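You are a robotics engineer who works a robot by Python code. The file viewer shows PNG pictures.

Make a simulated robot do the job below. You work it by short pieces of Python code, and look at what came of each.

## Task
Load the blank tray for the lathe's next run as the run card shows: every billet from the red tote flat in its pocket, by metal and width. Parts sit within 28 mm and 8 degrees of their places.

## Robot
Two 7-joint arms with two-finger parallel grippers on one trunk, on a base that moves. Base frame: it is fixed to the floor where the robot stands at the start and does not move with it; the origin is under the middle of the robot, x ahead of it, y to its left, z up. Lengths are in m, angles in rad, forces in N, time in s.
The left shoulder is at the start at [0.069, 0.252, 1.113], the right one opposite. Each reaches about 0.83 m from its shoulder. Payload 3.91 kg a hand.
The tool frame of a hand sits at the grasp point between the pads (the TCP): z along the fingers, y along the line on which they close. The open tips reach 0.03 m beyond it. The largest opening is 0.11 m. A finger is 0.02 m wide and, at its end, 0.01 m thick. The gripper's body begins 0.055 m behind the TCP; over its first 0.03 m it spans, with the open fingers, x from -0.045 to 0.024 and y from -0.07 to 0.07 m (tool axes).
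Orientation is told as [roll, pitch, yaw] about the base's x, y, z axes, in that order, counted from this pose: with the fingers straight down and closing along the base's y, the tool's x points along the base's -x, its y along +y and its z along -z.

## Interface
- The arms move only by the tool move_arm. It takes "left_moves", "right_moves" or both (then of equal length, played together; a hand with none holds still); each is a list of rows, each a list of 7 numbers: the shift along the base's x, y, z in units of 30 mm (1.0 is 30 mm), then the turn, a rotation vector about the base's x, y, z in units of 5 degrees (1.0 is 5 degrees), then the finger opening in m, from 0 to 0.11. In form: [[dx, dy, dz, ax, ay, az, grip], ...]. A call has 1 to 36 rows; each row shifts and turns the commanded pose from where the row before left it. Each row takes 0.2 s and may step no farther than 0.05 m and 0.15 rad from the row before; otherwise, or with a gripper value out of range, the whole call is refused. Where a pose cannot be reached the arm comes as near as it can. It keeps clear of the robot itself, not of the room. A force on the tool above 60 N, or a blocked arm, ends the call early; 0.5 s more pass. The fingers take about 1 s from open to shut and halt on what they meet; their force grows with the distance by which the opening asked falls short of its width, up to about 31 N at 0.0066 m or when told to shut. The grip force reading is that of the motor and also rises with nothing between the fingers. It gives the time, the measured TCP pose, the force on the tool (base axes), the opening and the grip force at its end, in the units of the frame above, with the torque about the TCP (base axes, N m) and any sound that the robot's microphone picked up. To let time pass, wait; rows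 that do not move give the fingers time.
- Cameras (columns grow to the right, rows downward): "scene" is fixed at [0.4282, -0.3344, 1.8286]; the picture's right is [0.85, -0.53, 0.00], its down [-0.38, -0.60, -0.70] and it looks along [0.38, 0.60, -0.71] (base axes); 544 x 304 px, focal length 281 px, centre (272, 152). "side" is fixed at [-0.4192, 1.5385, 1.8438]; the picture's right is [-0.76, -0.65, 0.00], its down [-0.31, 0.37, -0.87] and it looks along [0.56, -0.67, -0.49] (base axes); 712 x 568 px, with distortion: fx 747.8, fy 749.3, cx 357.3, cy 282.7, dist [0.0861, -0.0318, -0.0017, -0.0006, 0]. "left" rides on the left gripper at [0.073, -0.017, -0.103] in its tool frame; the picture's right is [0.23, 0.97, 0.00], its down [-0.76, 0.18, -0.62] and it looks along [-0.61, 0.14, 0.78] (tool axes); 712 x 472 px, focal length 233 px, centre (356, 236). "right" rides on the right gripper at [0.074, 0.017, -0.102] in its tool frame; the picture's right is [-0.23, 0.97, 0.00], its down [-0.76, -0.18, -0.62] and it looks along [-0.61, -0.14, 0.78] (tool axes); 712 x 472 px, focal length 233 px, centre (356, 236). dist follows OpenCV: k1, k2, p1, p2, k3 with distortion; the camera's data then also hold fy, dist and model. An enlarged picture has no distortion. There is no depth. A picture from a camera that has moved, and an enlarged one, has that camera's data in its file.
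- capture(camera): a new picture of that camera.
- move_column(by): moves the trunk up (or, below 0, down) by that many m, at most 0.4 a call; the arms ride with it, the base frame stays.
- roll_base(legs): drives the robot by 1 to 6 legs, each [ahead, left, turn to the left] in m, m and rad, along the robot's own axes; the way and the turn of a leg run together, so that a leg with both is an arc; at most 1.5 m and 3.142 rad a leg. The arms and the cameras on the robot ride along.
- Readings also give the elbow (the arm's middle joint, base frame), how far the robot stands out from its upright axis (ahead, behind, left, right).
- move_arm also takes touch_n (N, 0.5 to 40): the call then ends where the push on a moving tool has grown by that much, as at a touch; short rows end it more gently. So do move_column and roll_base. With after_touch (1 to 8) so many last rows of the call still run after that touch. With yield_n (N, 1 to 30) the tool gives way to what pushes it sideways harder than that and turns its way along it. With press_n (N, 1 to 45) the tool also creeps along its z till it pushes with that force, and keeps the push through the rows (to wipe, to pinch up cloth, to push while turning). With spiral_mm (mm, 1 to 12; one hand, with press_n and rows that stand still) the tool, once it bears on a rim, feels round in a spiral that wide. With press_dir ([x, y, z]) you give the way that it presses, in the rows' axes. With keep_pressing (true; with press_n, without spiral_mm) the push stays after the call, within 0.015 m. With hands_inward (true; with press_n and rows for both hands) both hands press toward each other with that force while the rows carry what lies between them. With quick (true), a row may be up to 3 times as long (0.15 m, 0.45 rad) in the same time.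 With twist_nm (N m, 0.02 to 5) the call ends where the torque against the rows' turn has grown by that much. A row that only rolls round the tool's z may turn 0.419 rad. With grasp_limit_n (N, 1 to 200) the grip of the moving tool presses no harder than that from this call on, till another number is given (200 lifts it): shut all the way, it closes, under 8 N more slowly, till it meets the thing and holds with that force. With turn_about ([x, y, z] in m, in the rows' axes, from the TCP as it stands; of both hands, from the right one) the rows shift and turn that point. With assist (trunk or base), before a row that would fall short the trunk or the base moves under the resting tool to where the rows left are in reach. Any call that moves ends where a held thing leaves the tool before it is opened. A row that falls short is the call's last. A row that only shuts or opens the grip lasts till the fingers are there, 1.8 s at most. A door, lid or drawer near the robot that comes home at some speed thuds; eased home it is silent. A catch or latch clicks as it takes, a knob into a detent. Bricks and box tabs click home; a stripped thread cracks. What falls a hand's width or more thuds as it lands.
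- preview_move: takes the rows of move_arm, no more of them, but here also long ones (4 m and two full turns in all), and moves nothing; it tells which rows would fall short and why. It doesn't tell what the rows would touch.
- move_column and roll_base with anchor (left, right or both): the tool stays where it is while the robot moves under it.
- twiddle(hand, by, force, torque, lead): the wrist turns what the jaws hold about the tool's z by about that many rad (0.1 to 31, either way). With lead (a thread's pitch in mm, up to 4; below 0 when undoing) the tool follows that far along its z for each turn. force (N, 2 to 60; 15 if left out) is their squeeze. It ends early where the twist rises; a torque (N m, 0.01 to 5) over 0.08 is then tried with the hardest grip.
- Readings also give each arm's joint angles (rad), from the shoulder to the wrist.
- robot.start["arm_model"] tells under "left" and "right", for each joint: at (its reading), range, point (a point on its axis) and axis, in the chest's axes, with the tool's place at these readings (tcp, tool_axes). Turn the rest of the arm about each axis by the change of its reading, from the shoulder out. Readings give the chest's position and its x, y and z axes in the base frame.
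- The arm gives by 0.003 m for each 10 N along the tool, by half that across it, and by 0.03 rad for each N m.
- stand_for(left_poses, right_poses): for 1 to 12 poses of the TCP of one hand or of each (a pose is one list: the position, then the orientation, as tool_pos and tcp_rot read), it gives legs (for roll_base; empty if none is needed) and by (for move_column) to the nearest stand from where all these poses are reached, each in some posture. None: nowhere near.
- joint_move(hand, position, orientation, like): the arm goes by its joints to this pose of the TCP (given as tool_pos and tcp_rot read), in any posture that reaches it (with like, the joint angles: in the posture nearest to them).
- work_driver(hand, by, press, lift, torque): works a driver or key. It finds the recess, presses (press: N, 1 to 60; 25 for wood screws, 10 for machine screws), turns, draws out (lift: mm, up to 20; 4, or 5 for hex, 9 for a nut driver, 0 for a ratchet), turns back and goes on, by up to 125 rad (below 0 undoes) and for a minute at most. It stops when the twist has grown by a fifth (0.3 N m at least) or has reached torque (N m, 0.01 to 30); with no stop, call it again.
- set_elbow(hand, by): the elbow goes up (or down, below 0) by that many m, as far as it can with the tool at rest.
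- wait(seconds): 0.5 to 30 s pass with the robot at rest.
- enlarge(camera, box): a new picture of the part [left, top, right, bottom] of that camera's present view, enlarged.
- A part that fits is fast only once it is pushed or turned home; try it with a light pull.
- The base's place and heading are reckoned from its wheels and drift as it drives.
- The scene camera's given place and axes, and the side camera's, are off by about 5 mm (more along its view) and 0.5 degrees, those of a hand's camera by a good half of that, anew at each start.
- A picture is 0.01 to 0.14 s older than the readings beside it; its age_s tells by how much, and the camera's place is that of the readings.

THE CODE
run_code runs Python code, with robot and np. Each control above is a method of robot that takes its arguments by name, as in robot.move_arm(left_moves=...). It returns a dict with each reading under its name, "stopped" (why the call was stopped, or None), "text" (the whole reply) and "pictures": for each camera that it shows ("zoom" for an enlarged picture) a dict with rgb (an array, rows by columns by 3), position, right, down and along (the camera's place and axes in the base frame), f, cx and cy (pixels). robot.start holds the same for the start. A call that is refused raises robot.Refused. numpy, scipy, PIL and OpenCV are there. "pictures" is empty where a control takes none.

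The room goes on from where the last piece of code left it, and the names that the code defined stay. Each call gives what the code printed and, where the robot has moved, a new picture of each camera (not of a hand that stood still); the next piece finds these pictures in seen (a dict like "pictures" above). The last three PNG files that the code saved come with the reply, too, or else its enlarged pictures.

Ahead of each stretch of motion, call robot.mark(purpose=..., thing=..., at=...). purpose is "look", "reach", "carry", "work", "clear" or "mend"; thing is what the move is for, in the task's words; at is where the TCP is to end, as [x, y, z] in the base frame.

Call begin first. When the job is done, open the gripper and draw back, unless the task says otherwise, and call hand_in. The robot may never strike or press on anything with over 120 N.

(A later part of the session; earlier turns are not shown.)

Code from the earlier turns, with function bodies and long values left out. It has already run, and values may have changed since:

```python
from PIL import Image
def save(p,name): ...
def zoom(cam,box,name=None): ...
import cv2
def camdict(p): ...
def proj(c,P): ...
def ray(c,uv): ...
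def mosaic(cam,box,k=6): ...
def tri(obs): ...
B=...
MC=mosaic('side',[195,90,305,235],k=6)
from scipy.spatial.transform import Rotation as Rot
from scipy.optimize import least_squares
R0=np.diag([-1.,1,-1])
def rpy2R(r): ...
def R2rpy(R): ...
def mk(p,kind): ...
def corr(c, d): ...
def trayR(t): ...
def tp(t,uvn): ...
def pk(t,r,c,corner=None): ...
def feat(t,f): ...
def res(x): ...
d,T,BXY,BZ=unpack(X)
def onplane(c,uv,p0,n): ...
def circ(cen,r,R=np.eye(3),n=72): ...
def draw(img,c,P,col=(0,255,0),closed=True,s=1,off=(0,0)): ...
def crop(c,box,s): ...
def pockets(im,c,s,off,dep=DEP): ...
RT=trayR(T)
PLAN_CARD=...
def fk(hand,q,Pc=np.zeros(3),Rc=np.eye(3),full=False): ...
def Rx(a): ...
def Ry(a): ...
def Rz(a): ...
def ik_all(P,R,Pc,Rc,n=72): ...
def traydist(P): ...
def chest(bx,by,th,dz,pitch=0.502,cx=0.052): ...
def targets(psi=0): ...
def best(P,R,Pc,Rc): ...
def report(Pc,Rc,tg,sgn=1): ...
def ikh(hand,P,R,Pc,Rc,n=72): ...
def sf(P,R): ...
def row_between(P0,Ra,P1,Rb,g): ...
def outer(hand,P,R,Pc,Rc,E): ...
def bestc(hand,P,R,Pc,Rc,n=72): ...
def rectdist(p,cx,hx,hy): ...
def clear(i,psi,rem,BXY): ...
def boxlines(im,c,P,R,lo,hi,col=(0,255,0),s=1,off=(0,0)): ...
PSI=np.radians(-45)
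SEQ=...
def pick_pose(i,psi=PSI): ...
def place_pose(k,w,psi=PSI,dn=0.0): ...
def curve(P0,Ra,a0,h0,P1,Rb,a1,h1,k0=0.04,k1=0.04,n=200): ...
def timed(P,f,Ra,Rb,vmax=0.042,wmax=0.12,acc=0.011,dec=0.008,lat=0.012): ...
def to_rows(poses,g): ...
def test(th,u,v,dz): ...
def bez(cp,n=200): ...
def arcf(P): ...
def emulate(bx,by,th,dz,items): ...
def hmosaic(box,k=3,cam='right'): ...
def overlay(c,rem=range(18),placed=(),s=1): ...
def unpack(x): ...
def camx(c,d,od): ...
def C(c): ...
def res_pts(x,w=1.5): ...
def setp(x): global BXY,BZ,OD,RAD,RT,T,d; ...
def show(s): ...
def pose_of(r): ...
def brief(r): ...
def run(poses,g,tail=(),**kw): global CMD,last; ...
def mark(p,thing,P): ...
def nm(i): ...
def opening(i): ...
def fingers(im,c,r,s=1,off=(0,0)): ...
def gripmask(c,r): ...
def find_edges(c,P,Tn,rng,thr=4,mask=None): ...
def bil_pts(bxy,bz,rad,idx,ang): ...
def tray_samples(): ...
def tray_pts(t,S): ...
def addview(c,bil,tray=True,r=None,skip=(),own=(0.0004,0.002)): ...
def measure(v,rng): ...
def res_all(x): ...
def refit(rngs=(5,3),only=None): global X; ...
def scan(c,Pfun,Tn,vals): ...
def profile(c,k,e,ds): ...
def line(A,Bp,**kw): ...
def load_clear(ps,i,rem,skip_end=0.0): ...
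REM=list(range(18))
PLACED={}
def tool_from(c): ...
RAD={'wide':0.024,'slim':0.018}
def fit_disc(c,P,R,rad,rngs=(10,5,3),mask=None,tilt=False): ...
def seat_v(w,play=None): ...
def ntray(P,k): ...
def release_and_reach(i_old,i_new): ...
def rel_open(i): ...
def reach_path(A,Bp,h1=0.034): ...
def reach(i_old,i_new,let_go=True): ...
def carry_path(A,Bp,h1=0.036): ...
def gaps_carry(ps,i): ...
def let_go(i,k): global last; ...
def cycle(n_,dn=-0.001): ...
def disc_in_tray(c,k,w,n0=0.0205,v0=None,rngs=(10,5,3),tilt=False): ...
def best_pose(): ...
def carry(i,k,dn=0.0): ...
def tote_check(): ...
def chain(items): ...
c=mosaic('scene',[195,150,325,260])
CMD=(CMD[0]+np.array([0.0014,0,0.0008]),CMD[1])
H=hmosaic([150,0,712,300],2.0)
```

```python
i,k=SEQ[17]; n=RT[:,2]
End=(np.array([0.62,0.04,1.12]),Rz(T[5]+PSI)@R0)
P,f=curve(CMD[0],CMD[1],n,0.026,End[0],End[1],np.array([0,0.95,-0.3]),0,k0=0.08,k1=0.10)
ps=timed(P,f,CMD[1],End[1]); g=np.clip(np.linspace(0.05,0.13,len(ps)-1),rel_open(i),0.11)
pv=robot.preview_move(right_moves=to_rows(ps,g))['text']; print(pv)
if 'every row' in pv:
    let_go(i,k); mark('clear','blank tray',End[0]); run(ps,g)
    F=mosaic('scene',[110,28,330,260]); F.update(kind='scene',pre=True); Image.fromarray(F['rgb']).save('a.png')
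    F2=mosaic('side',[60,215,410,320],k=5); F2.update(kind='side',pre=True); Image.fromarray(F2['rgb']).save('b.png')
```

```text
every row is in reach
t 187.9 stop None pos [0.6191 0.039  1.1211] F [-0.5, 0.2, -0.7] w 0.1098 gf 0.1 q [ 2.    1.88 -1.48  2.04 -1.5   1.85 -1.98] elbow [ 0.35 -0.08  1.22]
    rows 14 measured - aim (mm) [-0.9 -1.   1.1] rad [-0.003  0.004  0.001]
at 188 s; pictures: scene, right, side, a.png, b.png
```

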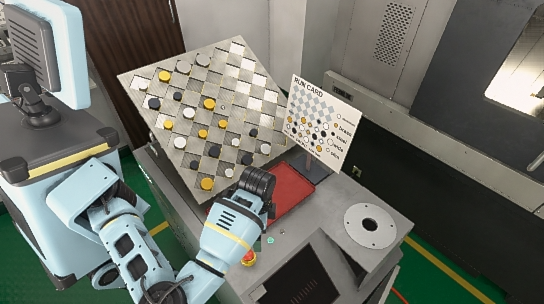

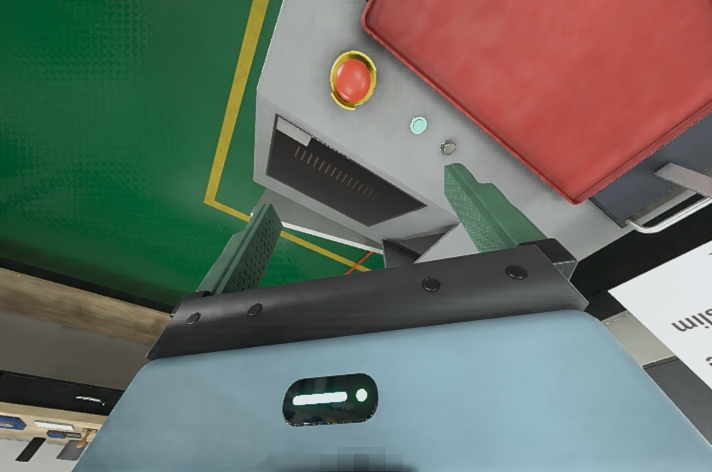

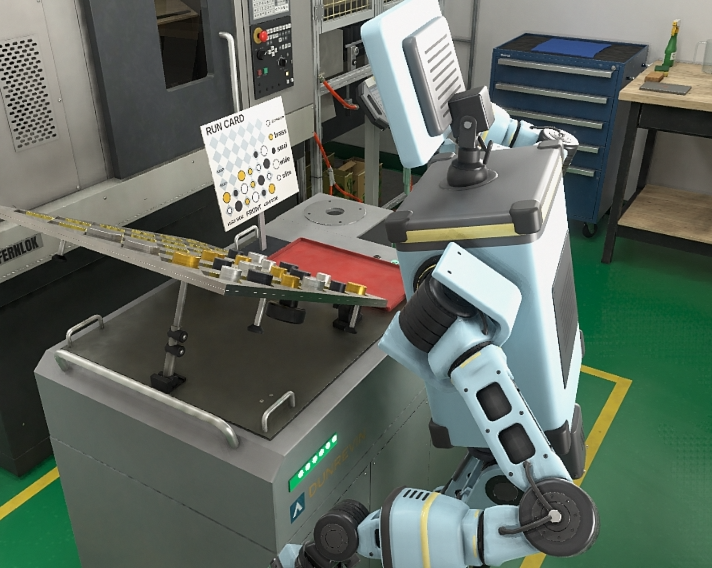

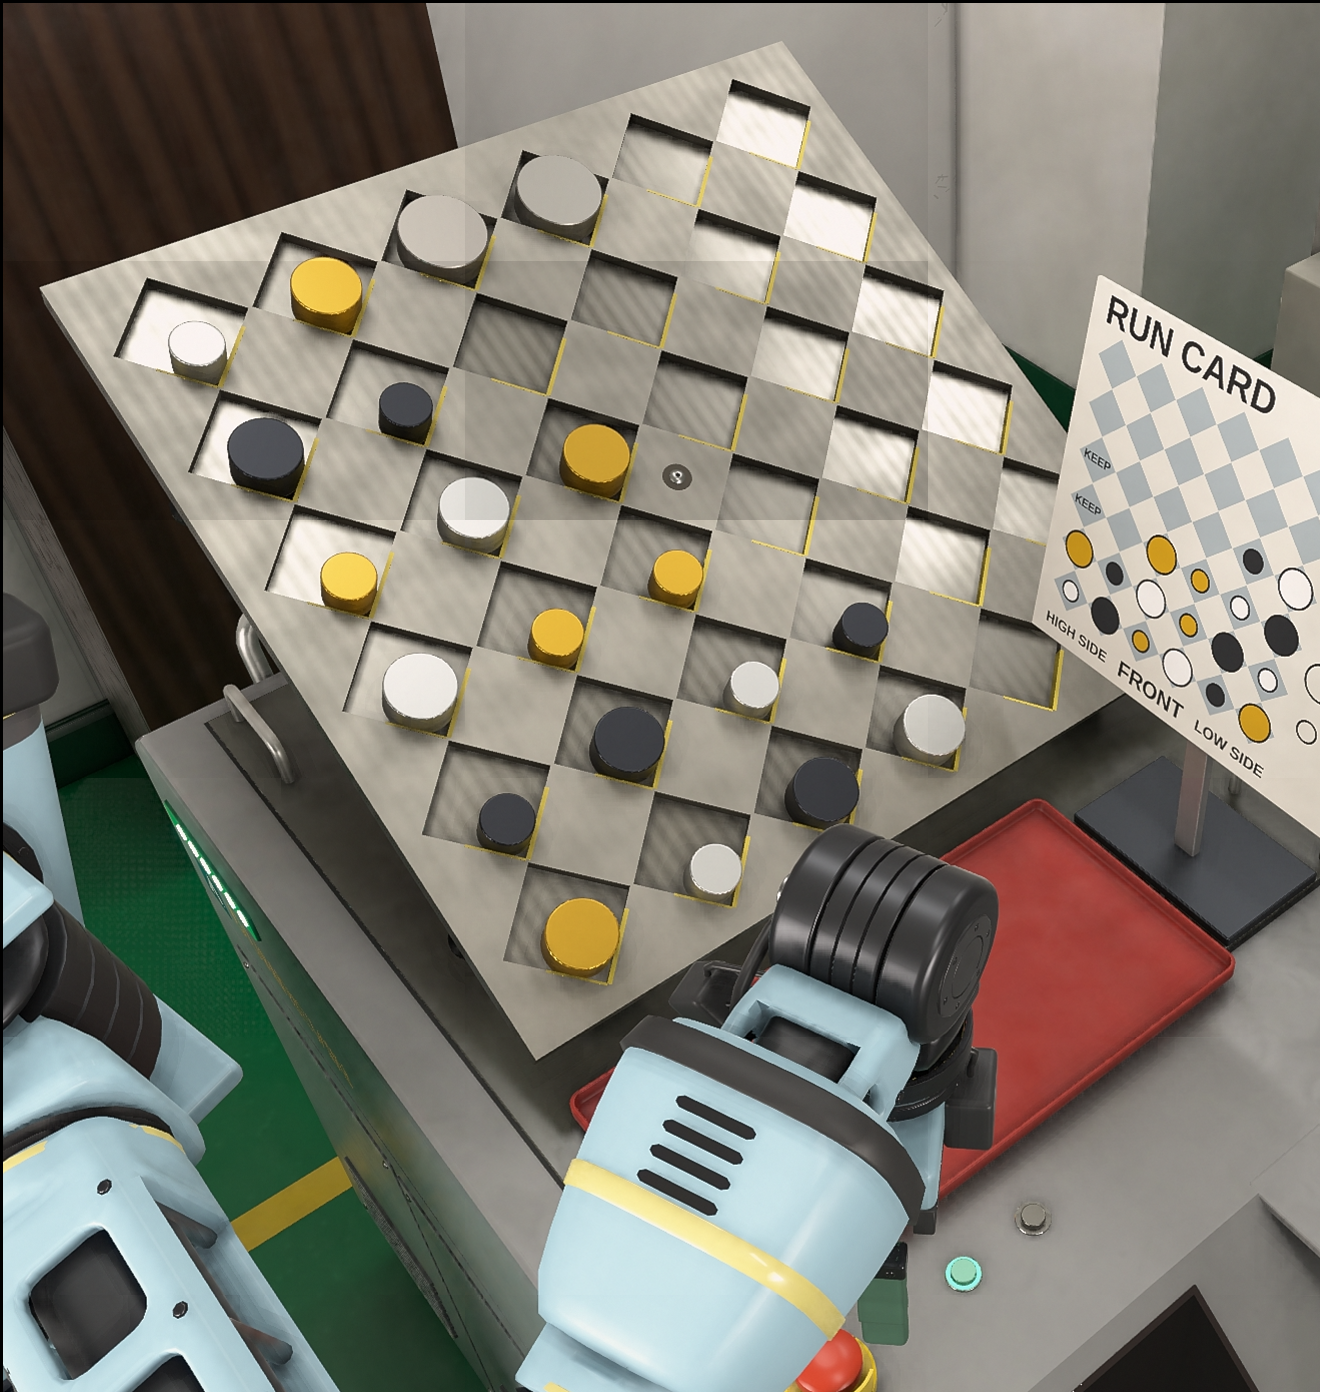

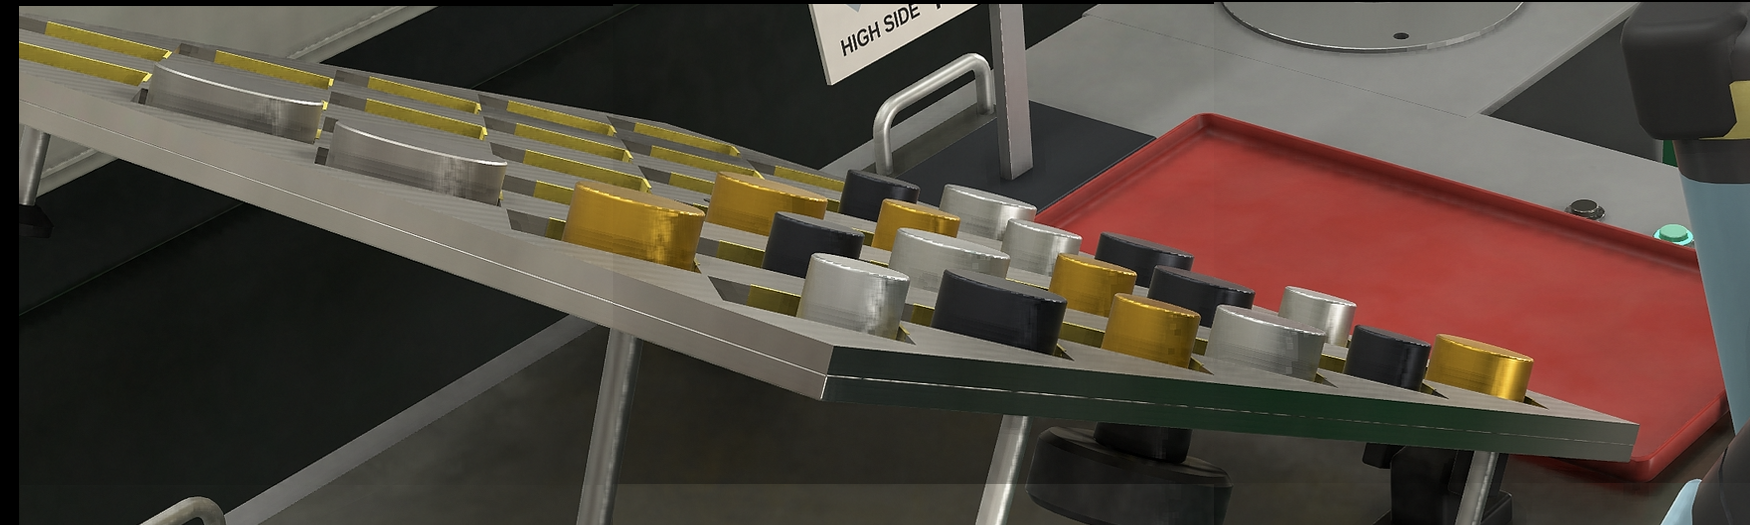

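```python
def final(k,w):
    v0=seat_v(w,0); P=tp(T,pk(T,*k)+[0,v0,0.018])[0]; p=np.zeros(5); ang=np.linspace(0,2*np.pi,72,endpoint=False); rad=RAD[w]-.0002
    pts=lambda p,a:P+RT@p[:3]+np.c_[rad*np.cos(a),rad*np.sin(a),0*a-0.0007]@(RT@Rot.from_rotvec([p[3],p[4],0]).as_matrix()).T
    for rng in (5,3):
        ms=[(c,)+find_edges(c,pts(p,ang),np.c_[-np.sin(ang),np.cos(ang),0*ang]@RT.T,rng,thr=2) for c in (F,F2)]
        f=lambda p:np.concatenate([((proj(C(c),pts(p,ang[ok]))-uv[ok])*nv[ok]).sum(1) for c,ok,uv,nv in ms]+[p[:3]/0.02,p[3:]/0.5])
        p=least_squares(f,p,loss='soft_l1',x_scale=0.002).x
    return ((p[:3]+[0,v0,0.018])*1000).round(1),round(float(np.degrees(np.linalg.norm(p[3:]))),1)
for k in sorted(PLAN_CARD): print(k,PLAN_CARD[k],B[PLACED[k]][:2]==PLAN_CARD[k],*final(k,PLAN_CARD[k][1]))
# card and tray side by side, both seen square on
Hc=cv2.getPerspectiveTransform(np.float32([(43,229),(518,46),(625,609),(188,851)]),np.float32([(0,0),(720,0),(720,600),(0,600)]))
card=cv2.warpPerspective(MC['rgb'],Hc,(720,600))
q=proj(C(F),tp(T,np.array([feat(T,f)+[0,0,0.012] for f in ('BH','BL','FL','FH')])))
tr=cv2.warpPerspective(F['rgb'],cv2.getPerspectiveTransform(np.float32(q),np.float32([(0,0),(600,0),(600,600),(0,600)])),(600,600))
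Image.fromarray(np.hstack([card,tr])).save('a.png')
```

```text
(0, 0) ('alu', 'slim') True [ -0.2 -22.1  18.2] 1.7
(0, 1) ('steel', 'wide') True [  0.2 -14.   18.6] 0.3
(0, 2) ('brass', 'slim') True [  0.5 -22.   18.3] 1.8
(0, 3) ('alu', 'wide') True [  0.4 -14.2  18.3] 0.5
(0, 4) ('steel', 'slim') True [  0.3 -22.5  17.8] 4.1
(0, 5) ('brass', 'wide') True [  0.2 -14.2  18.3] 1.4
(1, 0) ('brass', 'wide') True [ -0.2 -14.3  18.2] 1.3
(1, 1) ('steel', 'slim') True [  0.1 -22.8  18.6] 0.6
(1, 2) ('alu', 'wide') True [  0.2 -14.1  18.3] 1.5
(1, 3) ('brass', 'slim') True [ -0.1 -22.7  18.3] 1.9
(1, 4) ('steel', 'wide') True [  0.1 -14.3  18.4] 0.8
(1, 5) ('alu', 'slim') True [ -0.1 -22.6  18.4] 2.1
(2, 2) ('brass', 'wide') True [ -0.1 -14.1  18.4] 1.4
(2, 3) ('brass', 'slim') True [  0.1 -22.8  18.3] 1.6
(2, 4) ('alu', 'slim') True [ -0.2 -22.7  18.4] 2.0
(2, 5) ('steel', 'wide') True [  0.5 -14.3  17.6] 3.6
(3, 4) ('steel', 'slim') True [ -0.3 -22.7  18.6] 0.8
(3, 5) ('alu', 'wide') True [ -0.2 -14.2  18.5] 1.6
at 188 s; pictures: a.png
```

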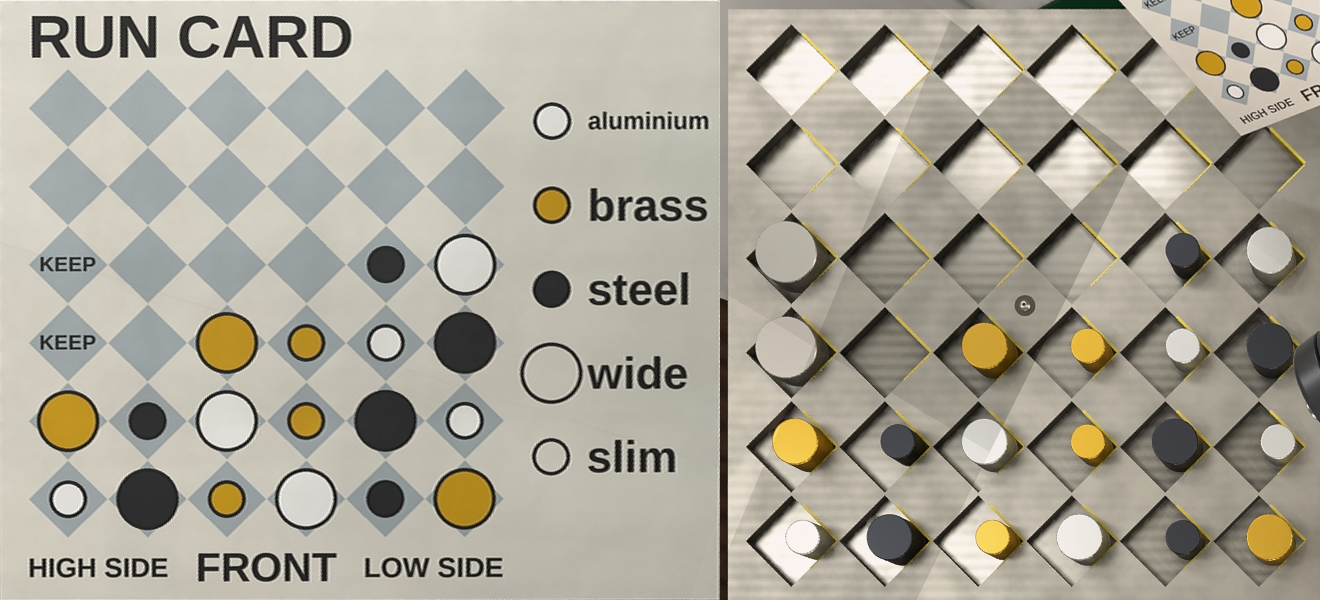

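Request:
hand_in()

```text
Handed in.
```

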